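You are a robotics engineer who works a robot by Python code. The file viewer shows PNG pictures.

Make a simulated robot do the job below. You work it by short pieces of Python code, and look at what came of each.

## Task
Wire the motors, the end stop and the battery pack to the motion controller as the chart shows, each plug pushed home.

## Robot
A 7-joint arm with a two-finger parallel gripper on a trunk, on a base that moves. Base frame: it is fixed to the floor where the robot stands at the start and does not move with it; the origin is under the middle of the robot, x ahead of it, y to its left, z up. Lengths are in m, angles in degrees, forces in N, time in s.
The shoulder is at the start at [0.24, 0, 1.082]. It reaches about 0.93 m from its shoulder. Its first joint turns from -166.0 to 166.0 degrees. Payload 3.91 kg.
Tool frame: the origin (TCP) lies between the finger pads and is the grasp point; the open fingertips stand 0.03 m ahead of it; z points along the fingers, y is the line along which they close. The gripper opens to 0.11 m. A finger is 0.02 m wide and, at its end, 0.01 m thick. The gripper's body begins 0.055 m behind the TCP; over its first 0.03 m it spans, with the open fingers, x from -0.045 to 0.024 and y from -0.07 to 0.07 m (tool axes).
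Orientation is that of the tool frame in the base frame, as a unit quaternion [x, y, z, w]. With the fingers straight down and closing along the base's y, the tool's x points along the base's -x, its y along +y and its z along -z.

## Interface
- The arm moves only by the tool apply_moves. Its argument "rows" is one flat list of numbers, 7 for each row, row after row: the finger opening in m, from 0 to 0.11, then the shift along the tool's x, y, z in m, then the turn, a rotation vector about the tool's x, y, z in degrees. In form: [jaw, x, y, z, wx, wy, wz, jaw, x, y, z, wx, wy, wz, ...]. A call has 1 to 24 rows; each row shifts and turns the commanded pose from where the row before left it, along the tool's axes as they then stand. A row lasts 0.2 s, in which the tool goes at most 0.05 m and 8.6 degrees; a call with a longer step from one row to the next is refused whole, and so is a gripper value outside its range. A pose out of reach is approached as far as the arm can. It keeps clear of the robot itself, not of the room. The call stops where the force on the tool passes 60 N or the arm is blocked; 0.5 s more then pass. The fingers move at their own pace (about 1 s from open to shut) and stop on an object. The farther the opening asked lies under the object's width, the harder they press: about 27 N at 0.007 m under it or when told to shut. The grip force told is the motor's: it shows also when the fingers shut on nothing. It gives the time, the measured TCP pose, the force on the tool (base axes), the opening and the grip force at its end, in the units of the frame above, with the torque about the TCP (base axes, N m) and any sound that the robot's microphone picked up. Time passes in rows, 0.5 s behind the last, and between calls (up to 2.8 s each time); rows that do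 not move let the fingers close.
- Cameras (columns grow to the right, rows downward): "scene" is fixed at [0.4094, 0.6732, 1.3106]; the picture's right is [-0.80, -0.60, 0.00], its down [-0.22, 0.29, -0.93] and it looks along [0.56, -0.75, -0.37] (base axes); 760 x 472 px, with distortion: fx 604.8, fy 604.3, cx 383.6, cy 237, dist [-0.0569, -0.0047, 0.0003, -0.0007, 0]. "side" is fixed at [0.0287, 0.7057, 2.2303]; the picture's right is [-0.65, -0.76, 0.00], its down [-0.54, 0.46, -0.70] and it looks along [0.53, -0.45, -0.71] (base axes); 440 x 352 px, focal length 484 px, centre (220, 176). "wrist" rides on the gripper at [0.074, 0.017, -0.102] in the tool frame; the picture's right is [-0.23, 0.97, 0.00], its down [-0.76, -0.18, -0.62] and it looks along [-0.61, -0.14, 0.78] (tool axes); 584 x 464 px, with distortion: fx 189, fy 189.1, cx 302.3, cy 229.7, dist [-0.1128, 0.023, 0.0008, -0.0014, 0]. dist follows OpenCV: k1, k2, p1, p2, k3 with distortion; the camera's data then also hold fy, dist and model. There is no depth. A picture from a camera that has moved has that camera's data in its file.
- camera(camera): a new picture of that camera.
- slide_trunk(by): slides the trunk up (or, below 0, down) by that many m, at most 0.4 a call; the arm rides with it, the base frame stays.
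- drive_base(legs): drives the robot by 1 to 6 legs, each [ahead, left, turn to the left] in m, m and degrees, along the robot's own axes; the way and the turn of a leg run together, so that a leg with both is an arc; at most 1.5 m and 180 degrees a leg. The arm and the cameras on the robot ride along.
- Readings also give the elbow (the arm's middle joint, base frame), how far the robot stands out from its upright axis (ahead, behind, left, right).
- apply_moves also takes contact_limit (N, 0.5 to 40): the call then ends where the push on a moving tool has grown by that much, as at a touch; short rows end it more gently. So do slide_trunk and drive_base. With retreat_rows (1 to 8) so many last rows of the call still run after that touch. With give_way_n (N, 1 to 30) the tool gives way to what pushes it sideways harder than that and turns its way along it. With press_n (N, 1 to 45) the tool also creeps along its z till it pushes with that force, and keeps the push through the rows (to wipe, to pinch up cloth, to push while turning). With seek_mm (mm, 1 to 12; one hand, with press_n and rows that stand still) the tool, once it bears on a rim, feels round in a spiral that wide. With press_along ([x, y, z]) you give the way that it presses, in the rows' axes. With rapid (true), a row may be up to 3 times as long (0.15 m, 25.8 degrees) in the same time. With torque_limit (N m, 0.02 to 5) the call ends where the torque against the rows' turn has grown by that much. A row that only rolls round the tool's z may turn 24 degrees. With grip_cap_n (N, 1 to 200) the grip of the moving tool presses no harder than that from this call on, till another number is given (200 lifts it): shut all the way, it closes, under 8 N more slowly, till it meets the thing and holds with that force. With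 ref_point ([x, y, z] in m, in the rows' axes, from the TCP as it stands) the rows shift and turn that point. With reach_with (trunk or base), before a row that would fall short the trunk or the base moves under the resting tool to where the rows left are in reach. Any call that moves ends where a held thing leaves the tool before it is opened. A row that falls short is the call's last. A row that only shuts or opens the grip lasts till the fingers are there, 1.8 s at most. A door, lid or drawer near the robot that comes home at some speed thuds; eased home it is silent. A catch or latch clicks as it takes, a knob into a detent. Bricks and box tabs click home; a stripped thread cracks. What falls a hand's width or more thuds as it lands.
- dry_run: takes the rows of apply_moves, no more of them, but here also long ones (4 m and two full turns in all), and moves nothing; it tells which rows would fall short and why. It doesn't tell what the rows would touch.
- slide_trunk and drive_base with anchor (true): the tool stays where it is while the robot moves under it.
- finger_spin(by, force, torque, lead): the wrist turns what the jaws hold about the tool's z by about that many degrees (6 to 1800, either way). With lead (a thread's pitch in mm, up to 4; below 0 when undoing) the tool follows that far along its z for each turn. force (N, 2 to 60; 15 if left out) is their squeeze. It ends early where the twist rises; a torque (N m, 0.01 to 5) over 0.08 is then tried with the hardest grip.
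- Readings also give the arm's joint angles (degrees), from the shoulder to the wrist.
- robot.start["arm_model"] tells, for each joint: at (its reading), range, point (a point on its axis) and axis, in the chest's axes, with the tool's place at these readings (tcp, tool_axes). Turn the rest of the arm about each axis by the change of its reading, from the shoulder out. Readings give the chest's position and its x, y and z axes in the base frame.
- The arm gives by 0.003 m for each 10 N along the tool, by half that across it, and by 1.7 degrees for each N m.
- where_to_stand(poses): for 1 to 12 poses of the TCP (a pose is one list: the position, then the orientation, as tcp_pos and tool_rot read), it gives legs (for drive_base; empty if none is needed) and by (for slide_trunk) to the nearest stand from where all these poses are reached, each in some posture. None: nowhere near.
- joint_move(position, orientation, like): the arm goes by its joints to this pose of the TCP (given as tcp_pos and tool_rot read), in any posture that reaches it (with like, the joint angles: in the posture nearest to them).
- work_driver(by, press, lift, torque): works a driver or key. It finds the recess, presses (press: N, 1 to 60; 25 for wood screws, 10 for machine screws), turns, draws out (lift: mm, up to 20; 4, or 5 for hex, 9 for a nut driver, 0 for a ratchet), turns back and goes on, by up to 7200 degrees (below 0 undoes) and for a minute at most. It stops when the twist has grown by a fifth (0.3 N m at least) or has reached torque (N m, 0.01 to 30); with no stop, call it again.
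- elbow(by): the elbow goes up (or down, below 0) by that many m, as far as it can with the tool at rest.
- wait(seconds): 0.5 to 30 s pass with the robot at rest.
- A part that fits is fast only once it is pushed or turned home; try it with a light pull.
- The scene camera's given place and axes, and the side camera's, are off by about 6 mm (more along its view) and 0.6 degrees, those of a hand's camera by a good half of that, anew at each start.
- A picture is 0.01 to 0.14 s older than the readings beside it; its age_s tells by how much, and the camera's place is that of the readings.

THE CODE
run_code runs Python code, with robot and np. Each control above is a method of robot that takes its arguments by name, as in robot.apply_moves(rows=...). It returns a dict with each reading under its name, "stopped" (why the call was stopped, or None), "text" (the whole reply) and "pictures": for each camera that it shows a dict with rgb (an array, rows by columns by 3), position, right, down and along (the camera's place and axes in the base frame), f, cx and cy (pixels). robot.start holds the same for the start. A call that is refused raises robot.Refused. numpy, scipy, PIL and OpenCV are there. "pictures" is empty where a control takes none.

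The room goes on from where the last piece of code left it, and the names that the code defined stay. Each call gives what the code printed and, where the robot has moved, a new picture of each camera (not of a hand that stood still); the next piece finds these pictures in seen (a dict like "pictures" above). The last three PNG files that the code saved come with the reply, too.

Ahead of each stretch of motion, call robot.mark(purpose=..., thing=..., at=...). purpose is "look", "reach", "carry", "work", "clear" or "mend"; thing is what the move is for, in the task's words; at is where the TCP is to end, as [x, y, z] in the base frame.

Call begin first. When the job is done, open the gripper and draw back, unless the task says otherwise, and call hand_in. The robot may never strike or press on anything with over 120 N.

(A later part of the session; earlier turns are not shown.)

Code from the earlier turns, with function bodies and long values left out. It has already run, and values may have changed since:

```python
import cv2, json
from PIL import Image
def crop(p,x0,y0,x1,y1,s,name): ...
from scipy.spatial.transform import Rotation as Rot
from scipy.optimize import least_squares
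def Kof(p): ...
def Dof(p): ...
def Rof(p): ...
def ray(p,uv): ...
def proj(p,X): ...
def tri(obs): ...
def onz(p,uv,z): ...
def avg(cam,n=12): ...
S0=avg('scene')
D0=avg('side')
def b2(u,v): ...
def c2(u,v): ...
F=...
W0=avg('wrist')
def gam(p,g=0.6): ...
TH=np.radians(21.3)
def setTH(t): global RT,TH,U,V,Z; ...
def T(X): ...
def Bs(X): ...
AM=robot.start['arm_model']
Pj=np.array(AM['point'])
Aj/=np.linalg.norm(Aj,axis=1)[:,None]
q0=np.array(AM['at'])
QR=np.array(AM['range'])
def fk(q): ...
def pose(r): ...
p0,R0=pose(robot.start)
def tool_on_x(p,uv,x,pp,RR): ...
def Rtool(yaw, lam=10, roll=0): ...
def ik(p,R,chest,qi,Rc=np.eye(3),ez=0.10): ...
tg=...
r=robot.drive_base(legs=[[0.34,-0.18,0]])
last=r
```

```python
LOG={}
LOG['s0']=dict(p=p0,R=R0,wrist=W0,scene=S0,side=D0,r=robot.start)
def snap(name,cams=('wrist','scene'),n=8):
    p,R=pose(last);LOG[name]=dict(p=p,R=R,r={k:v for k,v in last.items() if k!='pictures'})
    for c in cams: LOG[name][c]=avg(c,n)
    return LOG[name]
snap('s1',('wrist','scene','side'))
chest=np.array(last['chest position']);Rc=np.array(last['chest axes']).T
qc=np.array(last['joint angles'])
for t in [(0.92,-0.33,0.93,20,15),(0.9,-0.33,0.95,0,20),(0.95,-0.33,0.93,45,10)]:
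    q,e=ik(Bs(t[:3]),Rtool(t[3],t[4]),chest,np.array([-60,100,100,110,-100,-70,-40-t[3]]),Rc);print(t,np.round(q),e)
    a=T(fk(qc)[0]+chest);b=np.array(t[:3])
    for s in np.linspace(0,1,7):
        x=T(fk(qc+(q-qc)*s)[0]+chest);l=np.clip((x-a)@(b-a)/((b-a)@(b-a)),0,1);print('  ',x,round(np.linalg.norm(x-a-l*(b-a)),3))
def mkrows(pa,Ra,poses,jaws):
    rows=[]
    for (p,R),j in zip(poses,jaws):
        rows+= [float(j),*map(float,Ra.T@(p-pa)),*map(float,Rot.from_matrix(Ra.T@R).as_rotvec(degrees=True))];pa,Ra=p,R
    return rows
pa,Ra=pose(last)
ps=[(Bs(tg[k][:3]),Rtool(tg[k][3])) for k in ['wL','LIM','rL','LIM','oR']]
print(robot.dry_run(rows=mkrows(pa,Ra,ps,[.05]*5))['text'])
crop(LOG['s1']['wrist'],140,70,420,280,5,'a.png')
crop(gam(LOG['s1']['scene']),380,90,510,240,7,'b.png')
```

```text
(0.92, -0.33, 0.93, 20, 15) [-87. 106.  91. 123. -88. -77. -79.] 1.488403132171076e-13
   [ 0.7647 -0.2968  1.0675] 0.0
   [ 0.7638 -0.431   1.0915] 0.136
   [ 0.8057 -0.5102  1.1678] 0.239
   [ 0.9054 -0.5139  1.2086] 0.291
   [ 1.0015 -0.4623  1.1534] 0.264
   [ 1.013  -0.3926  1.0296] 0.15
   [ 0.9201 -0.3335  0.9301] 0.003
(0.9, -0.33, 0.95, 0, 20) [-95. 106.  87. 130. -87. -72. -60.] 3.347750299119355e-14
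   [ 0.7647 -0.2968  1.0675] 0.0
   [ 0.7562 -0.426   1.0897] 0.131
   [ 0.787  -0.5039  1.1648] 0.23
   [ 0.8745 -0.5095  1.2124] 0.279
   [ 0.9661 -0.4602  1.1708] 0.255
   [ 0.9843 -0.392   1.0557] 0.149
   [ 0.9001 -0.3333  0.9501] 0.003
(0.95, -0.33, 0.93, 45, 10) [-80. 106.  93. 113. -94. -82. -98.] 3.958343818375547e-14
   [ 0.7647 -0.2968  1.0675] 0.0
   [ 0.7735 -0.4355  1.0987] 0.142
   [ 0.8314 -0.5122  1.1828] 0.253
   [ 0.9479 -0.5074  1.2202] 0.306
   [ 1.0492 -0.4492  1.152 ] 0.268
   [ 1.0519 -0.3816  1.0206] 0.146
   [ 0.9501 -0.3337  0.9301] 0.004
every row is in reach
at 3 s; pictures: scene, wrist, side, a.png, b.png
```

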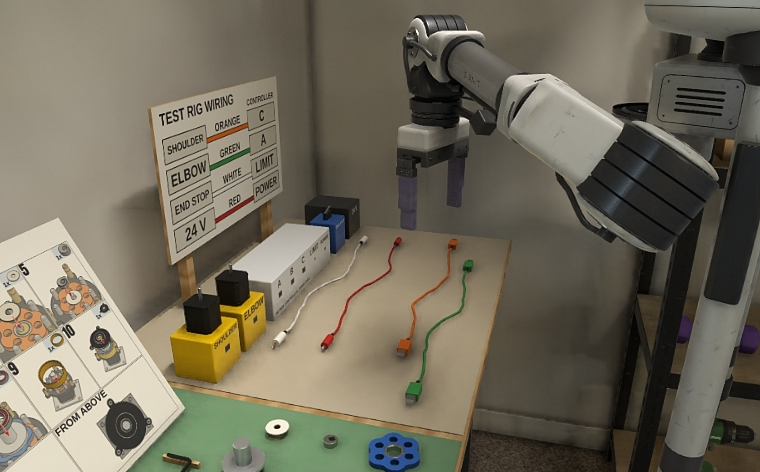

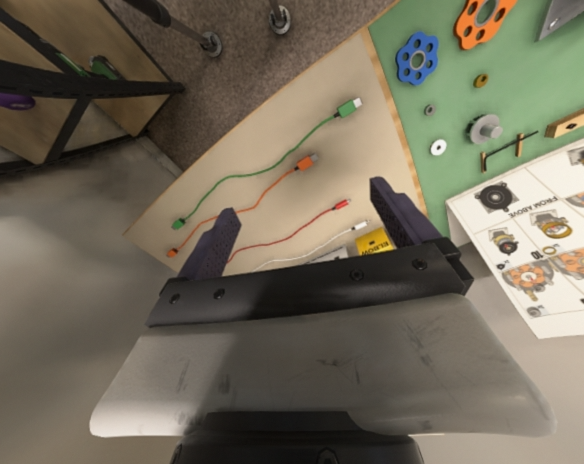

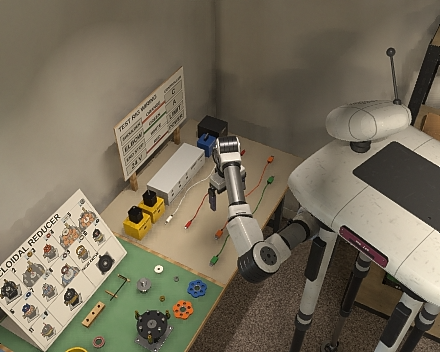

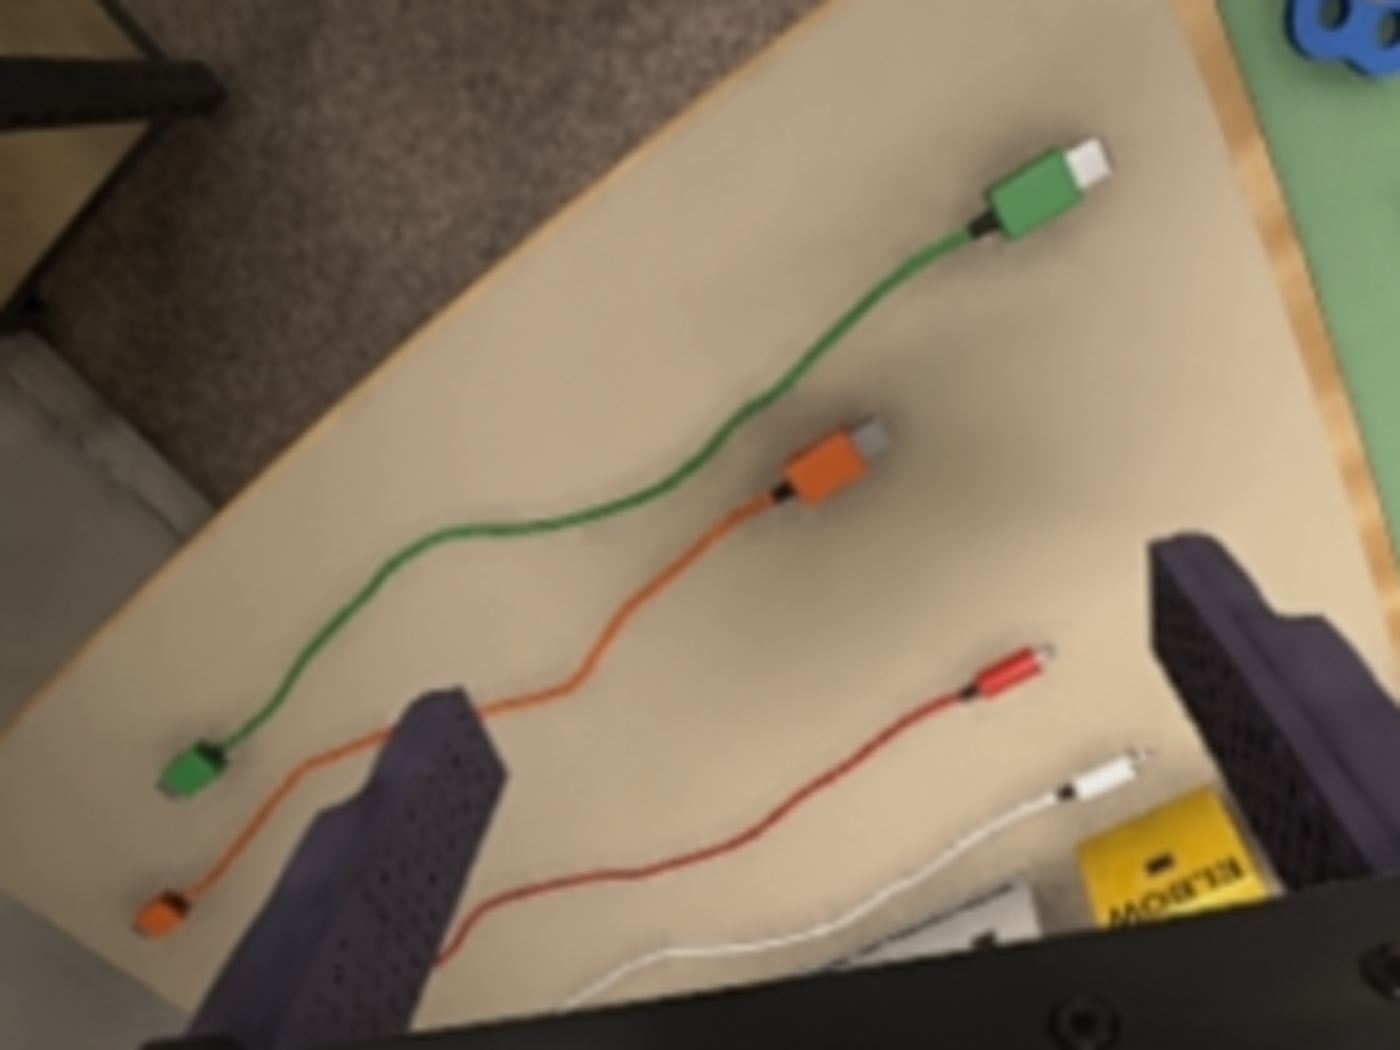

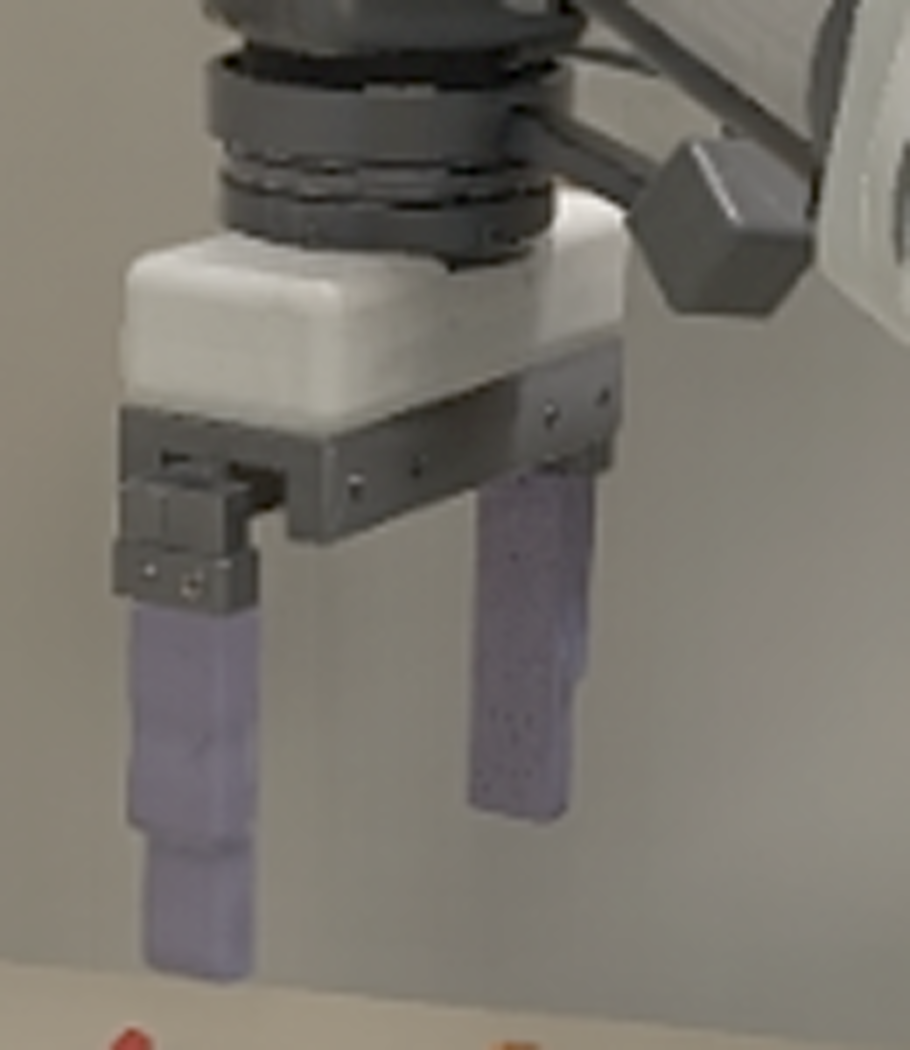

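```python
def intool(p,pp,RR):
    q={k:v for k,v in p.items()};q['position']=RR.T@(p['position']-pp)
    for k in('right','down','along'):q[k]=RR.T@p[k]
    return q
L0,L1=LOG['s0'],LOG['s1']
s0=intool(L0['scene'],L0['p'],L0['R']);s1=intool(L1['scene'],L1['p'],L1['R']);w0=intool(L0['wrist'],L0['p'],L0['R']);w1=intool(L1['wrist'],L1['p'],L1['R'])
print(w0['position'],w1['position'],w0['along'],w1['along'])
print(tri([(s0,(672.8,284.7)),(s1,(426,167.1))]),tri([(s0,(672.8,284.7)),(s1,(426,167.1)),(w0,(1045/2.4,585/2.4))]))
print(tri([(s1,(468.1,151.3)),(w0,(420/2.4,678/2.4))]))
print('tip',tri([(s0,(380+662/2.6,990/2.6)),(s1,(380+240/7,90+982/7))]))
for seq in [['wL','LIM','wR'],['wL','LIM','gR'],['wL','LIM','rR']]:
    tg['rR']=(.934,-.766,.815,-90)
    ps=[(Bs(tg[k][:3]),Rtool(tg[k][3])) for k in seq]
    print(seq,robot.dry_run(rows=mkrows(pa,Ra,ps,[.05]*5))['text'])
```

```text
[ 0.0742  0.0162 -0.1032] [ 0.0742  0.0172 -0.1026] [-0.607  -0.1398  0.7823] [-0.6075 -0.1425  0.7814]
(array([ 0.01  ,  0.0422, -0.0453]), [np.float64(0.0008243120278446255), np.float64(0.0008243120278446349)]) (array([ 0.015 ,  0.0558, -0.0505]), [np.float64(0.003108070926608779), np.float64(0.0034795457555702393), np.float64(0.0013712673258733398)])
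(array([ 0.0055, -0.0747, -0.0418]), [np.float64(0.0002301109403788106), np.float64(0.00023011094037875875)])
tip (array([-0.003 ,  0.0471,  0.0421]), [np.float64(0.00027322259570287163), np.float64(0.0002732225957029459)])
['wL', 'LIM', 'wR'] would fall short: row 3 (row 3: joint 7 at its end (1 is at the shoulder); short by 0.06 m and 25.0 degrees; another posture of the arm reaches the last pose; with reach_with the robot looks for a place from which the rows are in reach)
['wL', 'LIM', 'gR'] every row is in reach
['wL', 'LIM', 'rR'] would fall short: row 3 (row 3: joint 7 at its end (1 is at the shoulder); short by 0.051 m and 19.0 degrees; another posture of the arm reaches the last pose; with reach_with the robot looks for a place from which the rows are in reach)
at 3 s; pictures: scene, wrist, side
```

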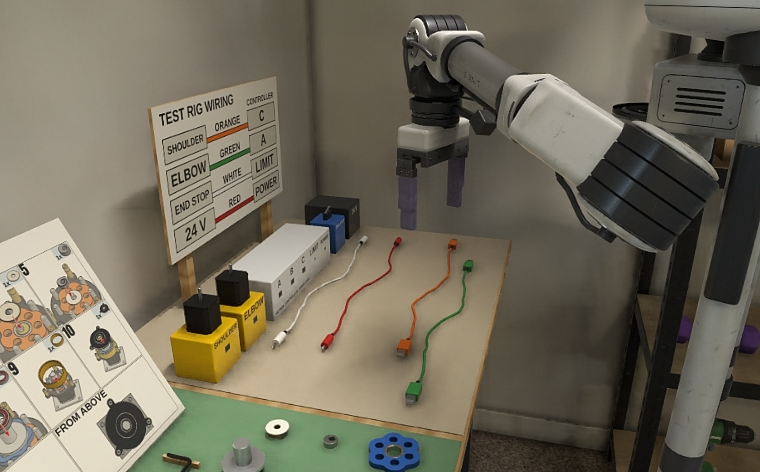

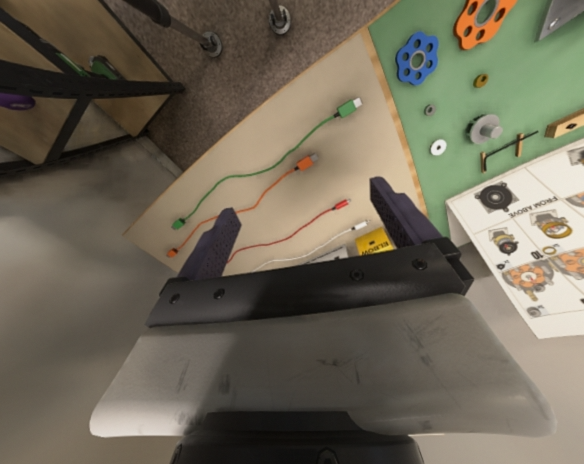

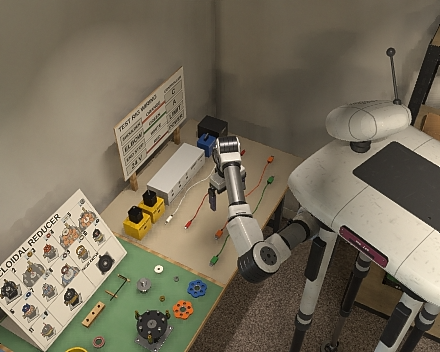

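```python
from scipy.interpolate import PchipInterpolator
from scipy.ndimage import gaussian_filter1d
CAMp=np.array([0.0742,0.017,-0.1025])
cmd=list(pose(last));jaw=0.11
def plan(wps,j=None,vmax=0.04,wmax=7.5,nmin=2,jfrac=(0,0.7)):
    """wps: list of (p,R). smooth path from cmd through wps"""
    P=np.array([cmd[0]]+[w[0] for w in wps]);Rs=[cmd[1]]+[w[1] for w in wps]
    Rm=Rot.from_matrix(np.array(Rs[len(Rs)//2])).as_matrix() if len(Rs)>2 else Rs[0]
    rv=np.array([Rot.from_matrix(R@Rm.T).as_rotvec(degrees=True) for R in Rs])
    d=[max(np.linalg.norm(P[i+1]-P[i])/vmax,np.linalg.norm(rv[i+1]-rv[i])/wmax,1e-3) for i in range(len(wps))]
    s=np.r_[0,np.cumsum(d)];f=PchipInterpolator(s,np.c_[P,rv]);ss=np.linspace(0,s[-1],400);X=f(ss)
    dl=np.maximum(np.linalg.norm(np.diff(X[:,:3],axis=0),axis=1)/vmax,np.linalg.norm(np.diff(X[:,3:],axis=0),axis=1)/wmax)+1e-9
    L=np.r_[0,np.cumsum(dl)];n=max(nmin,int(np.ceil(L[-1]+1.3)))
    w=np.ones(n);
    if n>=3:w[0]=w[-1]=.45
    if n>=6:w[1]=w[-2]=.9
    t=np.cumsum(w)/w.sum()*L[-1];Y=f(np.interp(t,L,ss))
    poses=[(y[:3],Rot.from_rotvec(y[3:],degrees=True).as_matrix()@Rm) for y in Y]
    j=jaw if j is None else j
    js=[j if (i+1)/n>jfrac[0] else jaw for i in range(n)]
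    return poses,js
def brief(r):
    p,R=pose(r)
    print('t',r['time_s'],'tcpT',T(p),'err mm',np.round(T(p-cmd[0])*1e3,1),'rot',np.round(T(Rot.from_matrix(R@cmd[1].T).as_rotvec(degrees=True)),2),'F',np.round(T(r['force']),1),'M',np.round(T(r['ft_torque']),2),'open',r['opening'],r['finger_force'],'q',r['joint angles'],'elb',T(r['elbow']),'stop',r['stopped'])
    known=('time_s','tcp_pos','tool_rot','force:','ft_torque','opening','finger_force','joint angles','elbow','trunk travel','robot x','stands out','chest ')
    for l in r['text'].split('\n'):
        if not l.startswith(known): print('   >>',l)
def run(poses,js,**kw):
    global last,cmd,jaw
    for i in range(0,len(poses),24):
        r=robot.apply_moves(rows=mkrows(cmd[0],cmd[1],poses[i:i+24],js[i:i+24]),**kw);last=r
        cmd=list(poses[i:i+24][-1]);jaw=js[i:i+24][-1];brief(r)
        if r['stopped']: cmd=list(pose(r));break
    return r
def go(wps,j=None,vmax=0.04,wmax=7.5,nmin=2,jfrac=(0,.7),**kw):
    poses,js=plan(wps,j,vmax,wmax,nmin,jfrac)
    d=robot.dry_run(rows=mkrows(cmd[0],cmd[1],poses[:24],js[:24]))['text']
    if 'every row is in reach' not in d: print('DRY',d);raise Exception(d)
    return run(poses,js,**kw)
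robot.mark(purpose='reach',thing='plug of the white lead',at=Bs([0.99,-0.298,0.82]).tolist())
r=go([(Bs([0.935,-0.325,0.905]),Rtool(10,12))],j=0.075)
L=snap('s2')
crop(L['wrist'],130,60,480,290,4,'a.png')
```

```text
t 4.7 tcpT [ 0.9351 -0.3253  0.9057] err mm [ 0.1 -0.3  0.7] rot [-0.14 -0.02 -0.06] F [-0.  -1.2  0.4] M [-0.02  0.01  0.02] open 0.0752 0.0 q [-86.4, 95.6, 89.6, 119.1, 95.6, 82.3, 115.5] elb [ 0.6516 -0.0649  1.119 ] stop None
   >> joints allow a turn about the tool's z of: [50.0, -290.0]
at 5 s; pictures: scene, wrist, side, a.png
```

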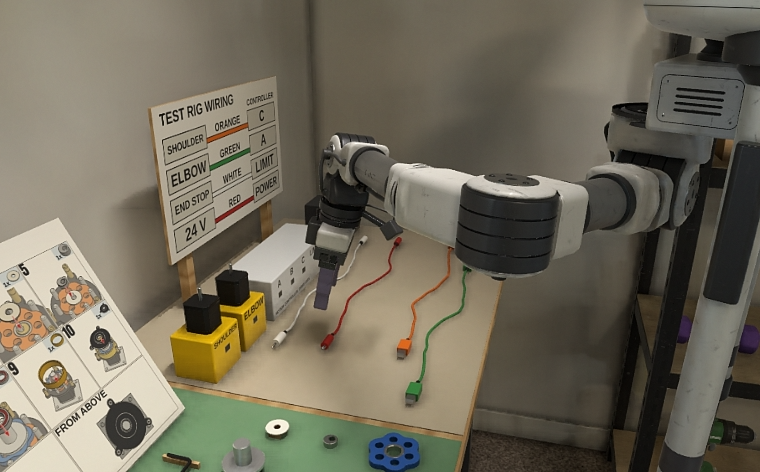

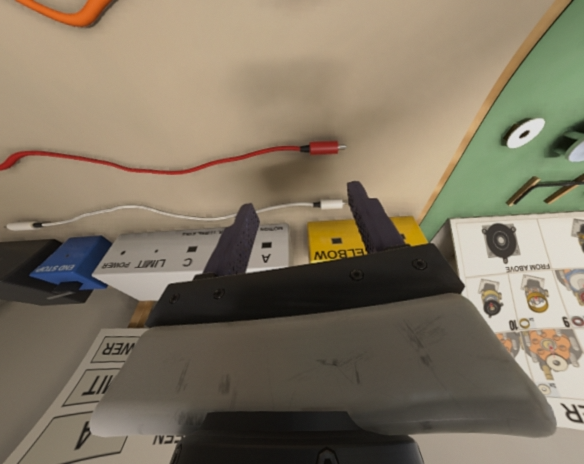

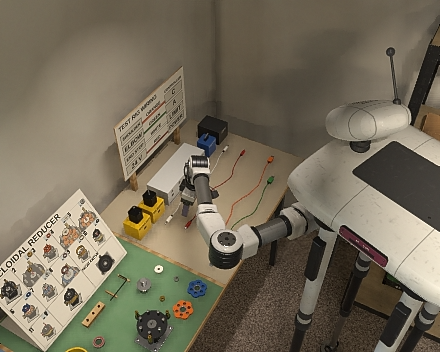

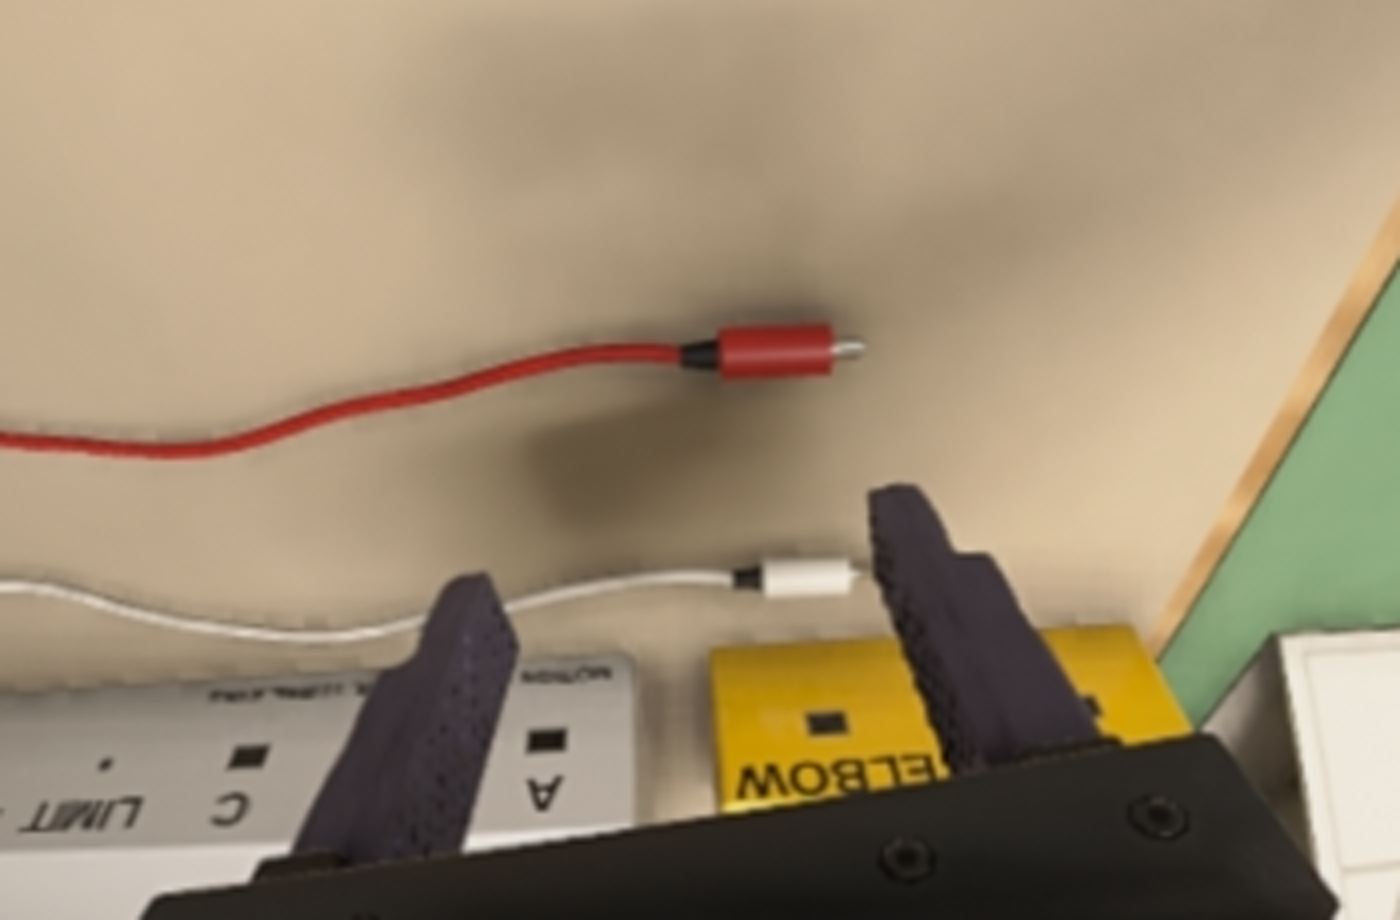

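```python
def blob(p,uv,rad=5,dark=True,ch=None):
    im=p['rgbf'] if 'rgbf' in p else p['rgb'].astype(float)
    g=im.mean(2) if ch is None else im@np.array(ch,float)
    u,v=uv
    for it in range(3):
        x0,y0=int(round(u))-rad-2,int(round(v))-rad-2
        w=g[y0:y0+2*rad+5,x0:x0+2*rad+5];yy,xx=np.mgrid[y0:y0+2*rad+5,x0:x0+2*rad+5]
        rr=np.hypot(xx-u,yy-v);bg=np.median(w[(rr>rad-1)&(rr<rad+1)])
        d=(bg-w) if dark else (w-bg);d=d*(rr<=rad);m=d.max();d=np.clip(d-0.25*m,0,0.5*m)
        u,v=(d*xx).sum()/d.sum(),(d*yy).sum()/d.sum()
    return np.array([u,v])
def cc(x0,y0,s): return lambda u,v:np.array([x0+(u+.5)/s-.5,y0+(v+.5)/s-.5])
c=cc(130,60,4);w2=LOG['s2']['wrist']
for k,uv in {'el':c(826,722),'A':c(546,740),'C':c(248,757),'LIM':c(105,764),'rL':c(776,351),'wL':c(806,578)}.items():
    X,e=tri([(S0,b2(*F[k][0])),(w2,uv)]);print(k,T(X),np.round(e,4))
```

```text
el [ 1.0486 -0.2811  0.8372] [0.0012 0.0012]
A [ 1.0493 -0.3779  0.8355] [0.0018 0.0018]
C [ 1.0522 -0.4898  0.8319] [0.0023 0.0023]
LIM [ 1.0528 -0.5497  0.8304] [0.0026 0.0026]
rL [ 0.9328 -0.2982  0.804 ] [0.0004 0.0004]
wL [ 1.0103 -0.286   0.8059] [0.001 0.001]
at 5 s; pictures: none, as the robot has not moved
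```

```python
r=go([(Bs([0.984,-0.294,0.868]),Rtool(90,8))],j=0.075)
L=snap('s3')
crop(L['wrist'],130,20,480,290,4,'a.png')
crop(gam(L['scene']),190,220,370,390,6,'b.png')
```

```text
t 7.4 tcpT [ 0.9849 -0.2958  0.869 ] err mm [ 0.9 -1.8  1. ] rot [ 0.18  0.05 -0.3 ] F [-0.2 -0.2 -0.3] M [ 0.01 -0.03  0.01] open 0.0752 0.0 q [-76.4, 93.8, 94.7, 100.1, 92.9, 90.4, 45.7] elb [ 0.7033 -0.0981  1.1031] stop None
   >> joints allow a turn about the tool's z of: [120.0, -220.0]
at 7 s; pictures: scene, wrist, side, a.png, b.png
```

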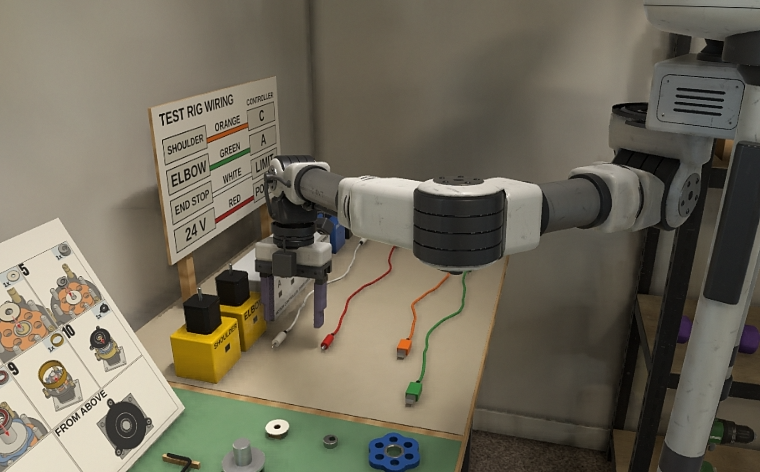

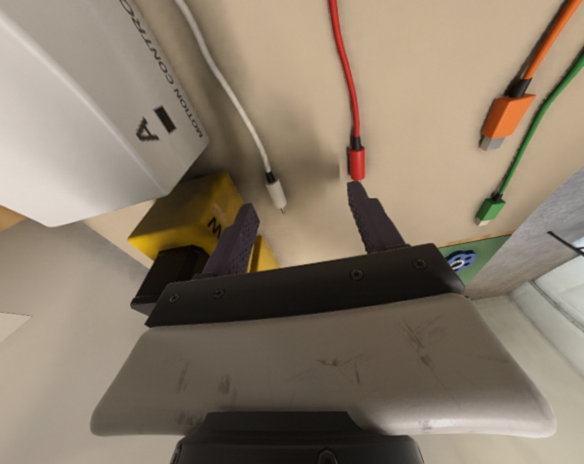

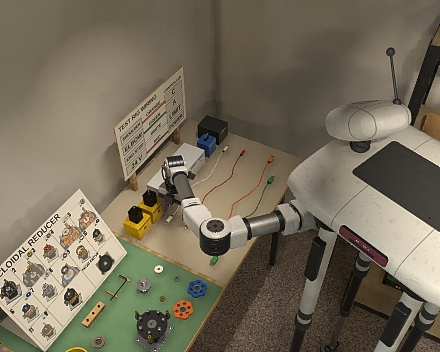

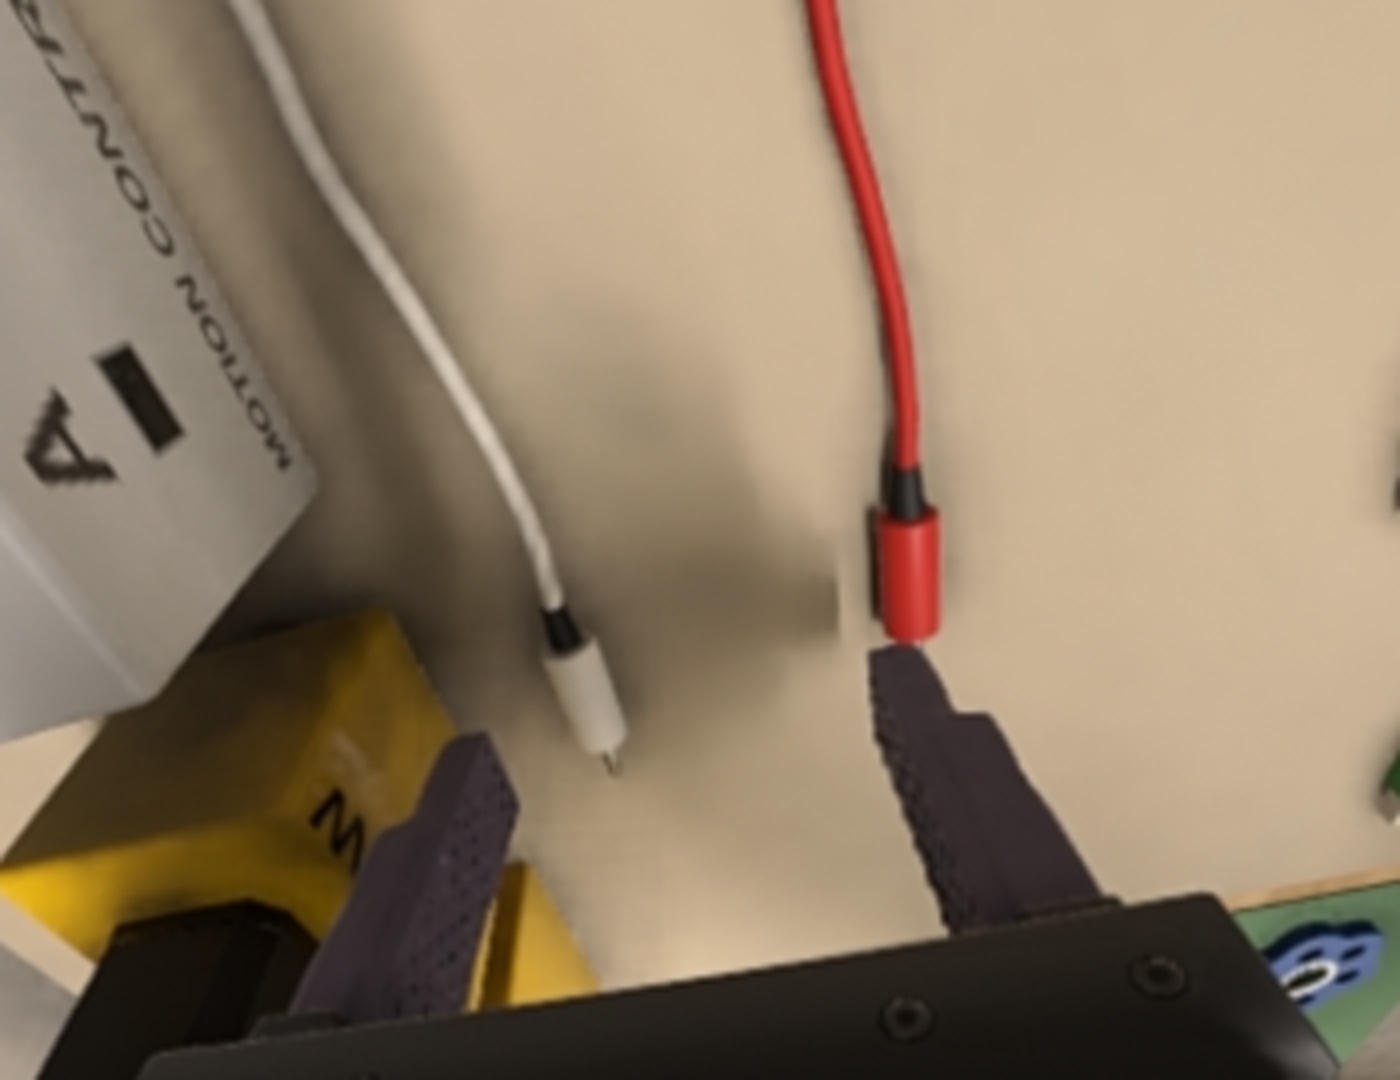

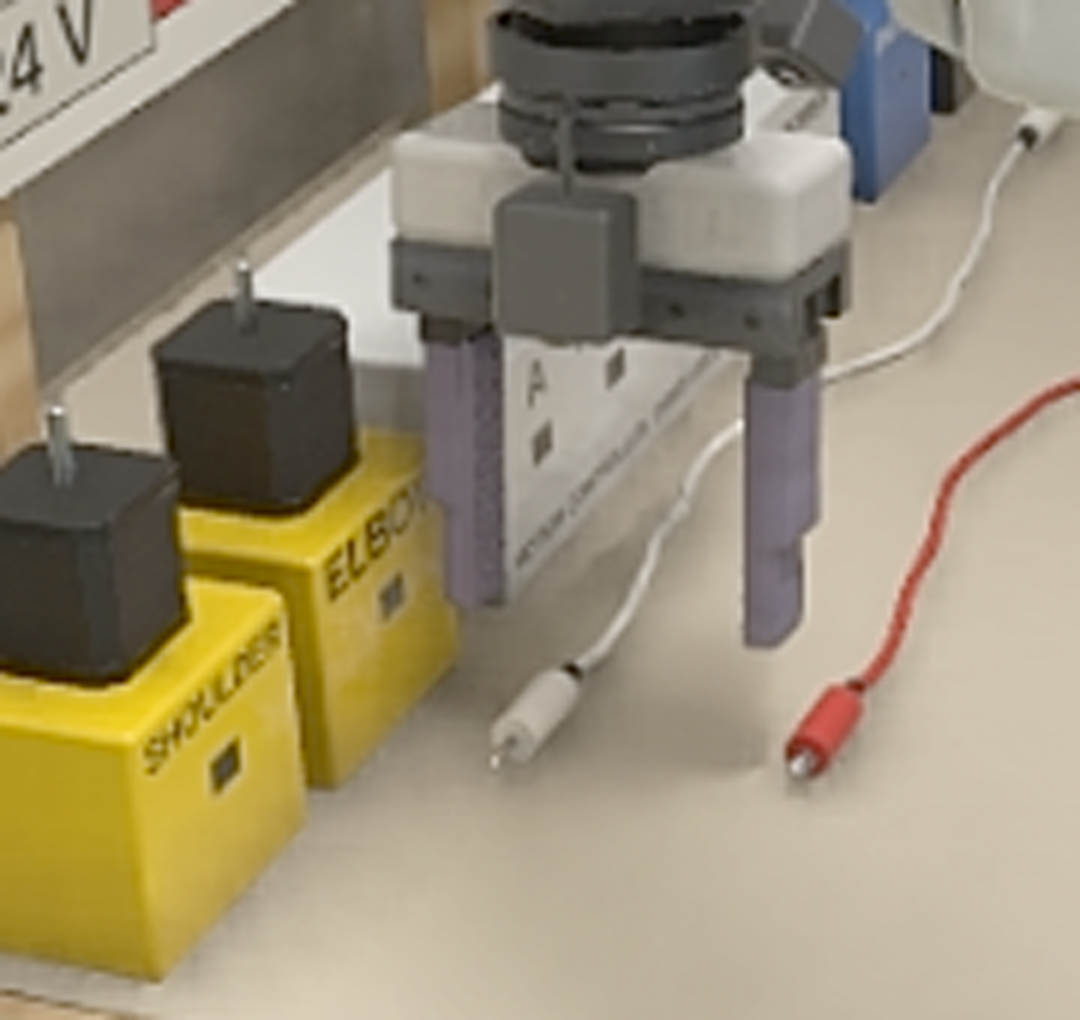

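```python
def tile(items,name,cols=4,rad=20,s=8,g=0.8):
    out=[]
    for p,uv,lab in items:
        im=gam(p,g);M=np.array([[s,0,rad*s-uv[0]*s],[0,s,rad*s-uv[1]*s]],float)
        c=cv2.warpAffine(im,M,(2*rad*s,2*rad*s),flags=cv2.INTER_CUBIC)
        m=rad*s
        for d in((1,0),(-1,0),(0,1),(0,-1)): cv2.line(c,(m+d[0]*4,m+d[1]*4),(m+d[0]*14,m+d[1]*14),(0,255,255),1)
        cv2.putText(c,lab,(4,16),0,0.55,(255,0,255),2);out.append(c)
    while len(out)%cols: out.append(np.zeros_like(out[0]))
    Image.fromarray(np.vstack([np.hstack(out[i:i+cols]) for i in range(0,len(out),cols)])).save(name)
OBS={}  # name -> list of (frame,cam,uv)
def add(n,f,c,uv,sig=0.5): 
    OBS.setdefault(n,{})[(f,c)]=(np.array(uv,float),sig)
def addb(n,f,c,uv,rad,sig=0.25,**k): add(n,f,c,blob(LOG[f][c],uv,rad,**k),sig)
c1=cc(140,70,5);c2w=cc(130,60,4);c3=cc(130,20,4)
for k in ['sh','el','A','B','C']:
    addb(k,'s0','scene',b2(*F[k][0]),6);addb(k,'s0','side',c2(*F[k][1]),3,0.35)
for k in ['LIM','POW']:
    addb(k,'s0','scene',b2(*F[k][0]),3);addb(k,'s0','side',c2(*F[k][1]),2,0.4)
addb('el','s1','wrist',c1(1160,863),5);addb('el','s2','wrist',c2w(826,722),8);addb('A','s2','wrist',c2w(546,740),7);addb('C','s2','wrist',c2w(248,757),8);addb('LIM','s2','wrist',c2w(105,764),4);addb('POW','s2','wrist',(123,252.5),4)
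add('A','s3','wrist',c3(141,400),0.4)
for k in ['wL','wR','rL','rR','oL','oR','gL','gR']:
    add(k,'s0','scene',b2(*F[k][0]),.6);add(k,'s0','side',c2(*F[k][1]),.5)
add('wL','s0','scene',b2(478,635),.5);add('rL','s0','scene',b2(669,648),.5);add('oL','s0','scene',b2(977,668),.5);add('gL','s0','scene',b2(1014,848),.5);add('oR','s0','scene',b2(1171,258),.5);add('gR','s0','scene',b2(1233,344),.5)
for k,uv in {'gL':(1035,195),'oL':(826,467),'rL':(1009,672),'wL':(1103,777),'gR':(192,768),'oR':(162,913)}.items(): add(k,'s1','wrist',c1(*uv),.5)
add('rL','s2','wrist',c2w(776,351),.4);add('wL','s2','wrist',c2w(806,578),.4)
add('rL','s3','wrist',c3(911,574),.5);add('wL','s3','wrist',c3(586,698),.5);add('oL','s3','wrist',(507,117),1);add('gL','s3','wrist',(490.5,209),1)
addb('wash','s0','scene',(277,427),4);addb('wash','s0','side',c2(292,1014),3);addb('wash','s1','wrist',(438,147),4);addb('wash','s2','wrist',(526,133),7)
add('ctrlTFL','s0','scene',b2(447,412),1);add('ctrlTFL','s0','side',c2(349,560),1)
add('tabc','s0','scene',b2(1407,241),1);add('tabc','s0','side',c2(1168,354),1);add('tabc','s1','wrist',(122.5,237),1)
items=[(LOG[f][c],uv,f'{n} {f} {c}') for n in OBS for (f,c),(uv,s) in OBS[n].items() if c!='side']
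print(len(items))
tile(items[:24],'a.png',cols=6,rad=16);tile(items[24:],'b.png',cols=5,rad=26,s=6)
```

```text
40
at 7 s; pictures: a.png, b.png
```

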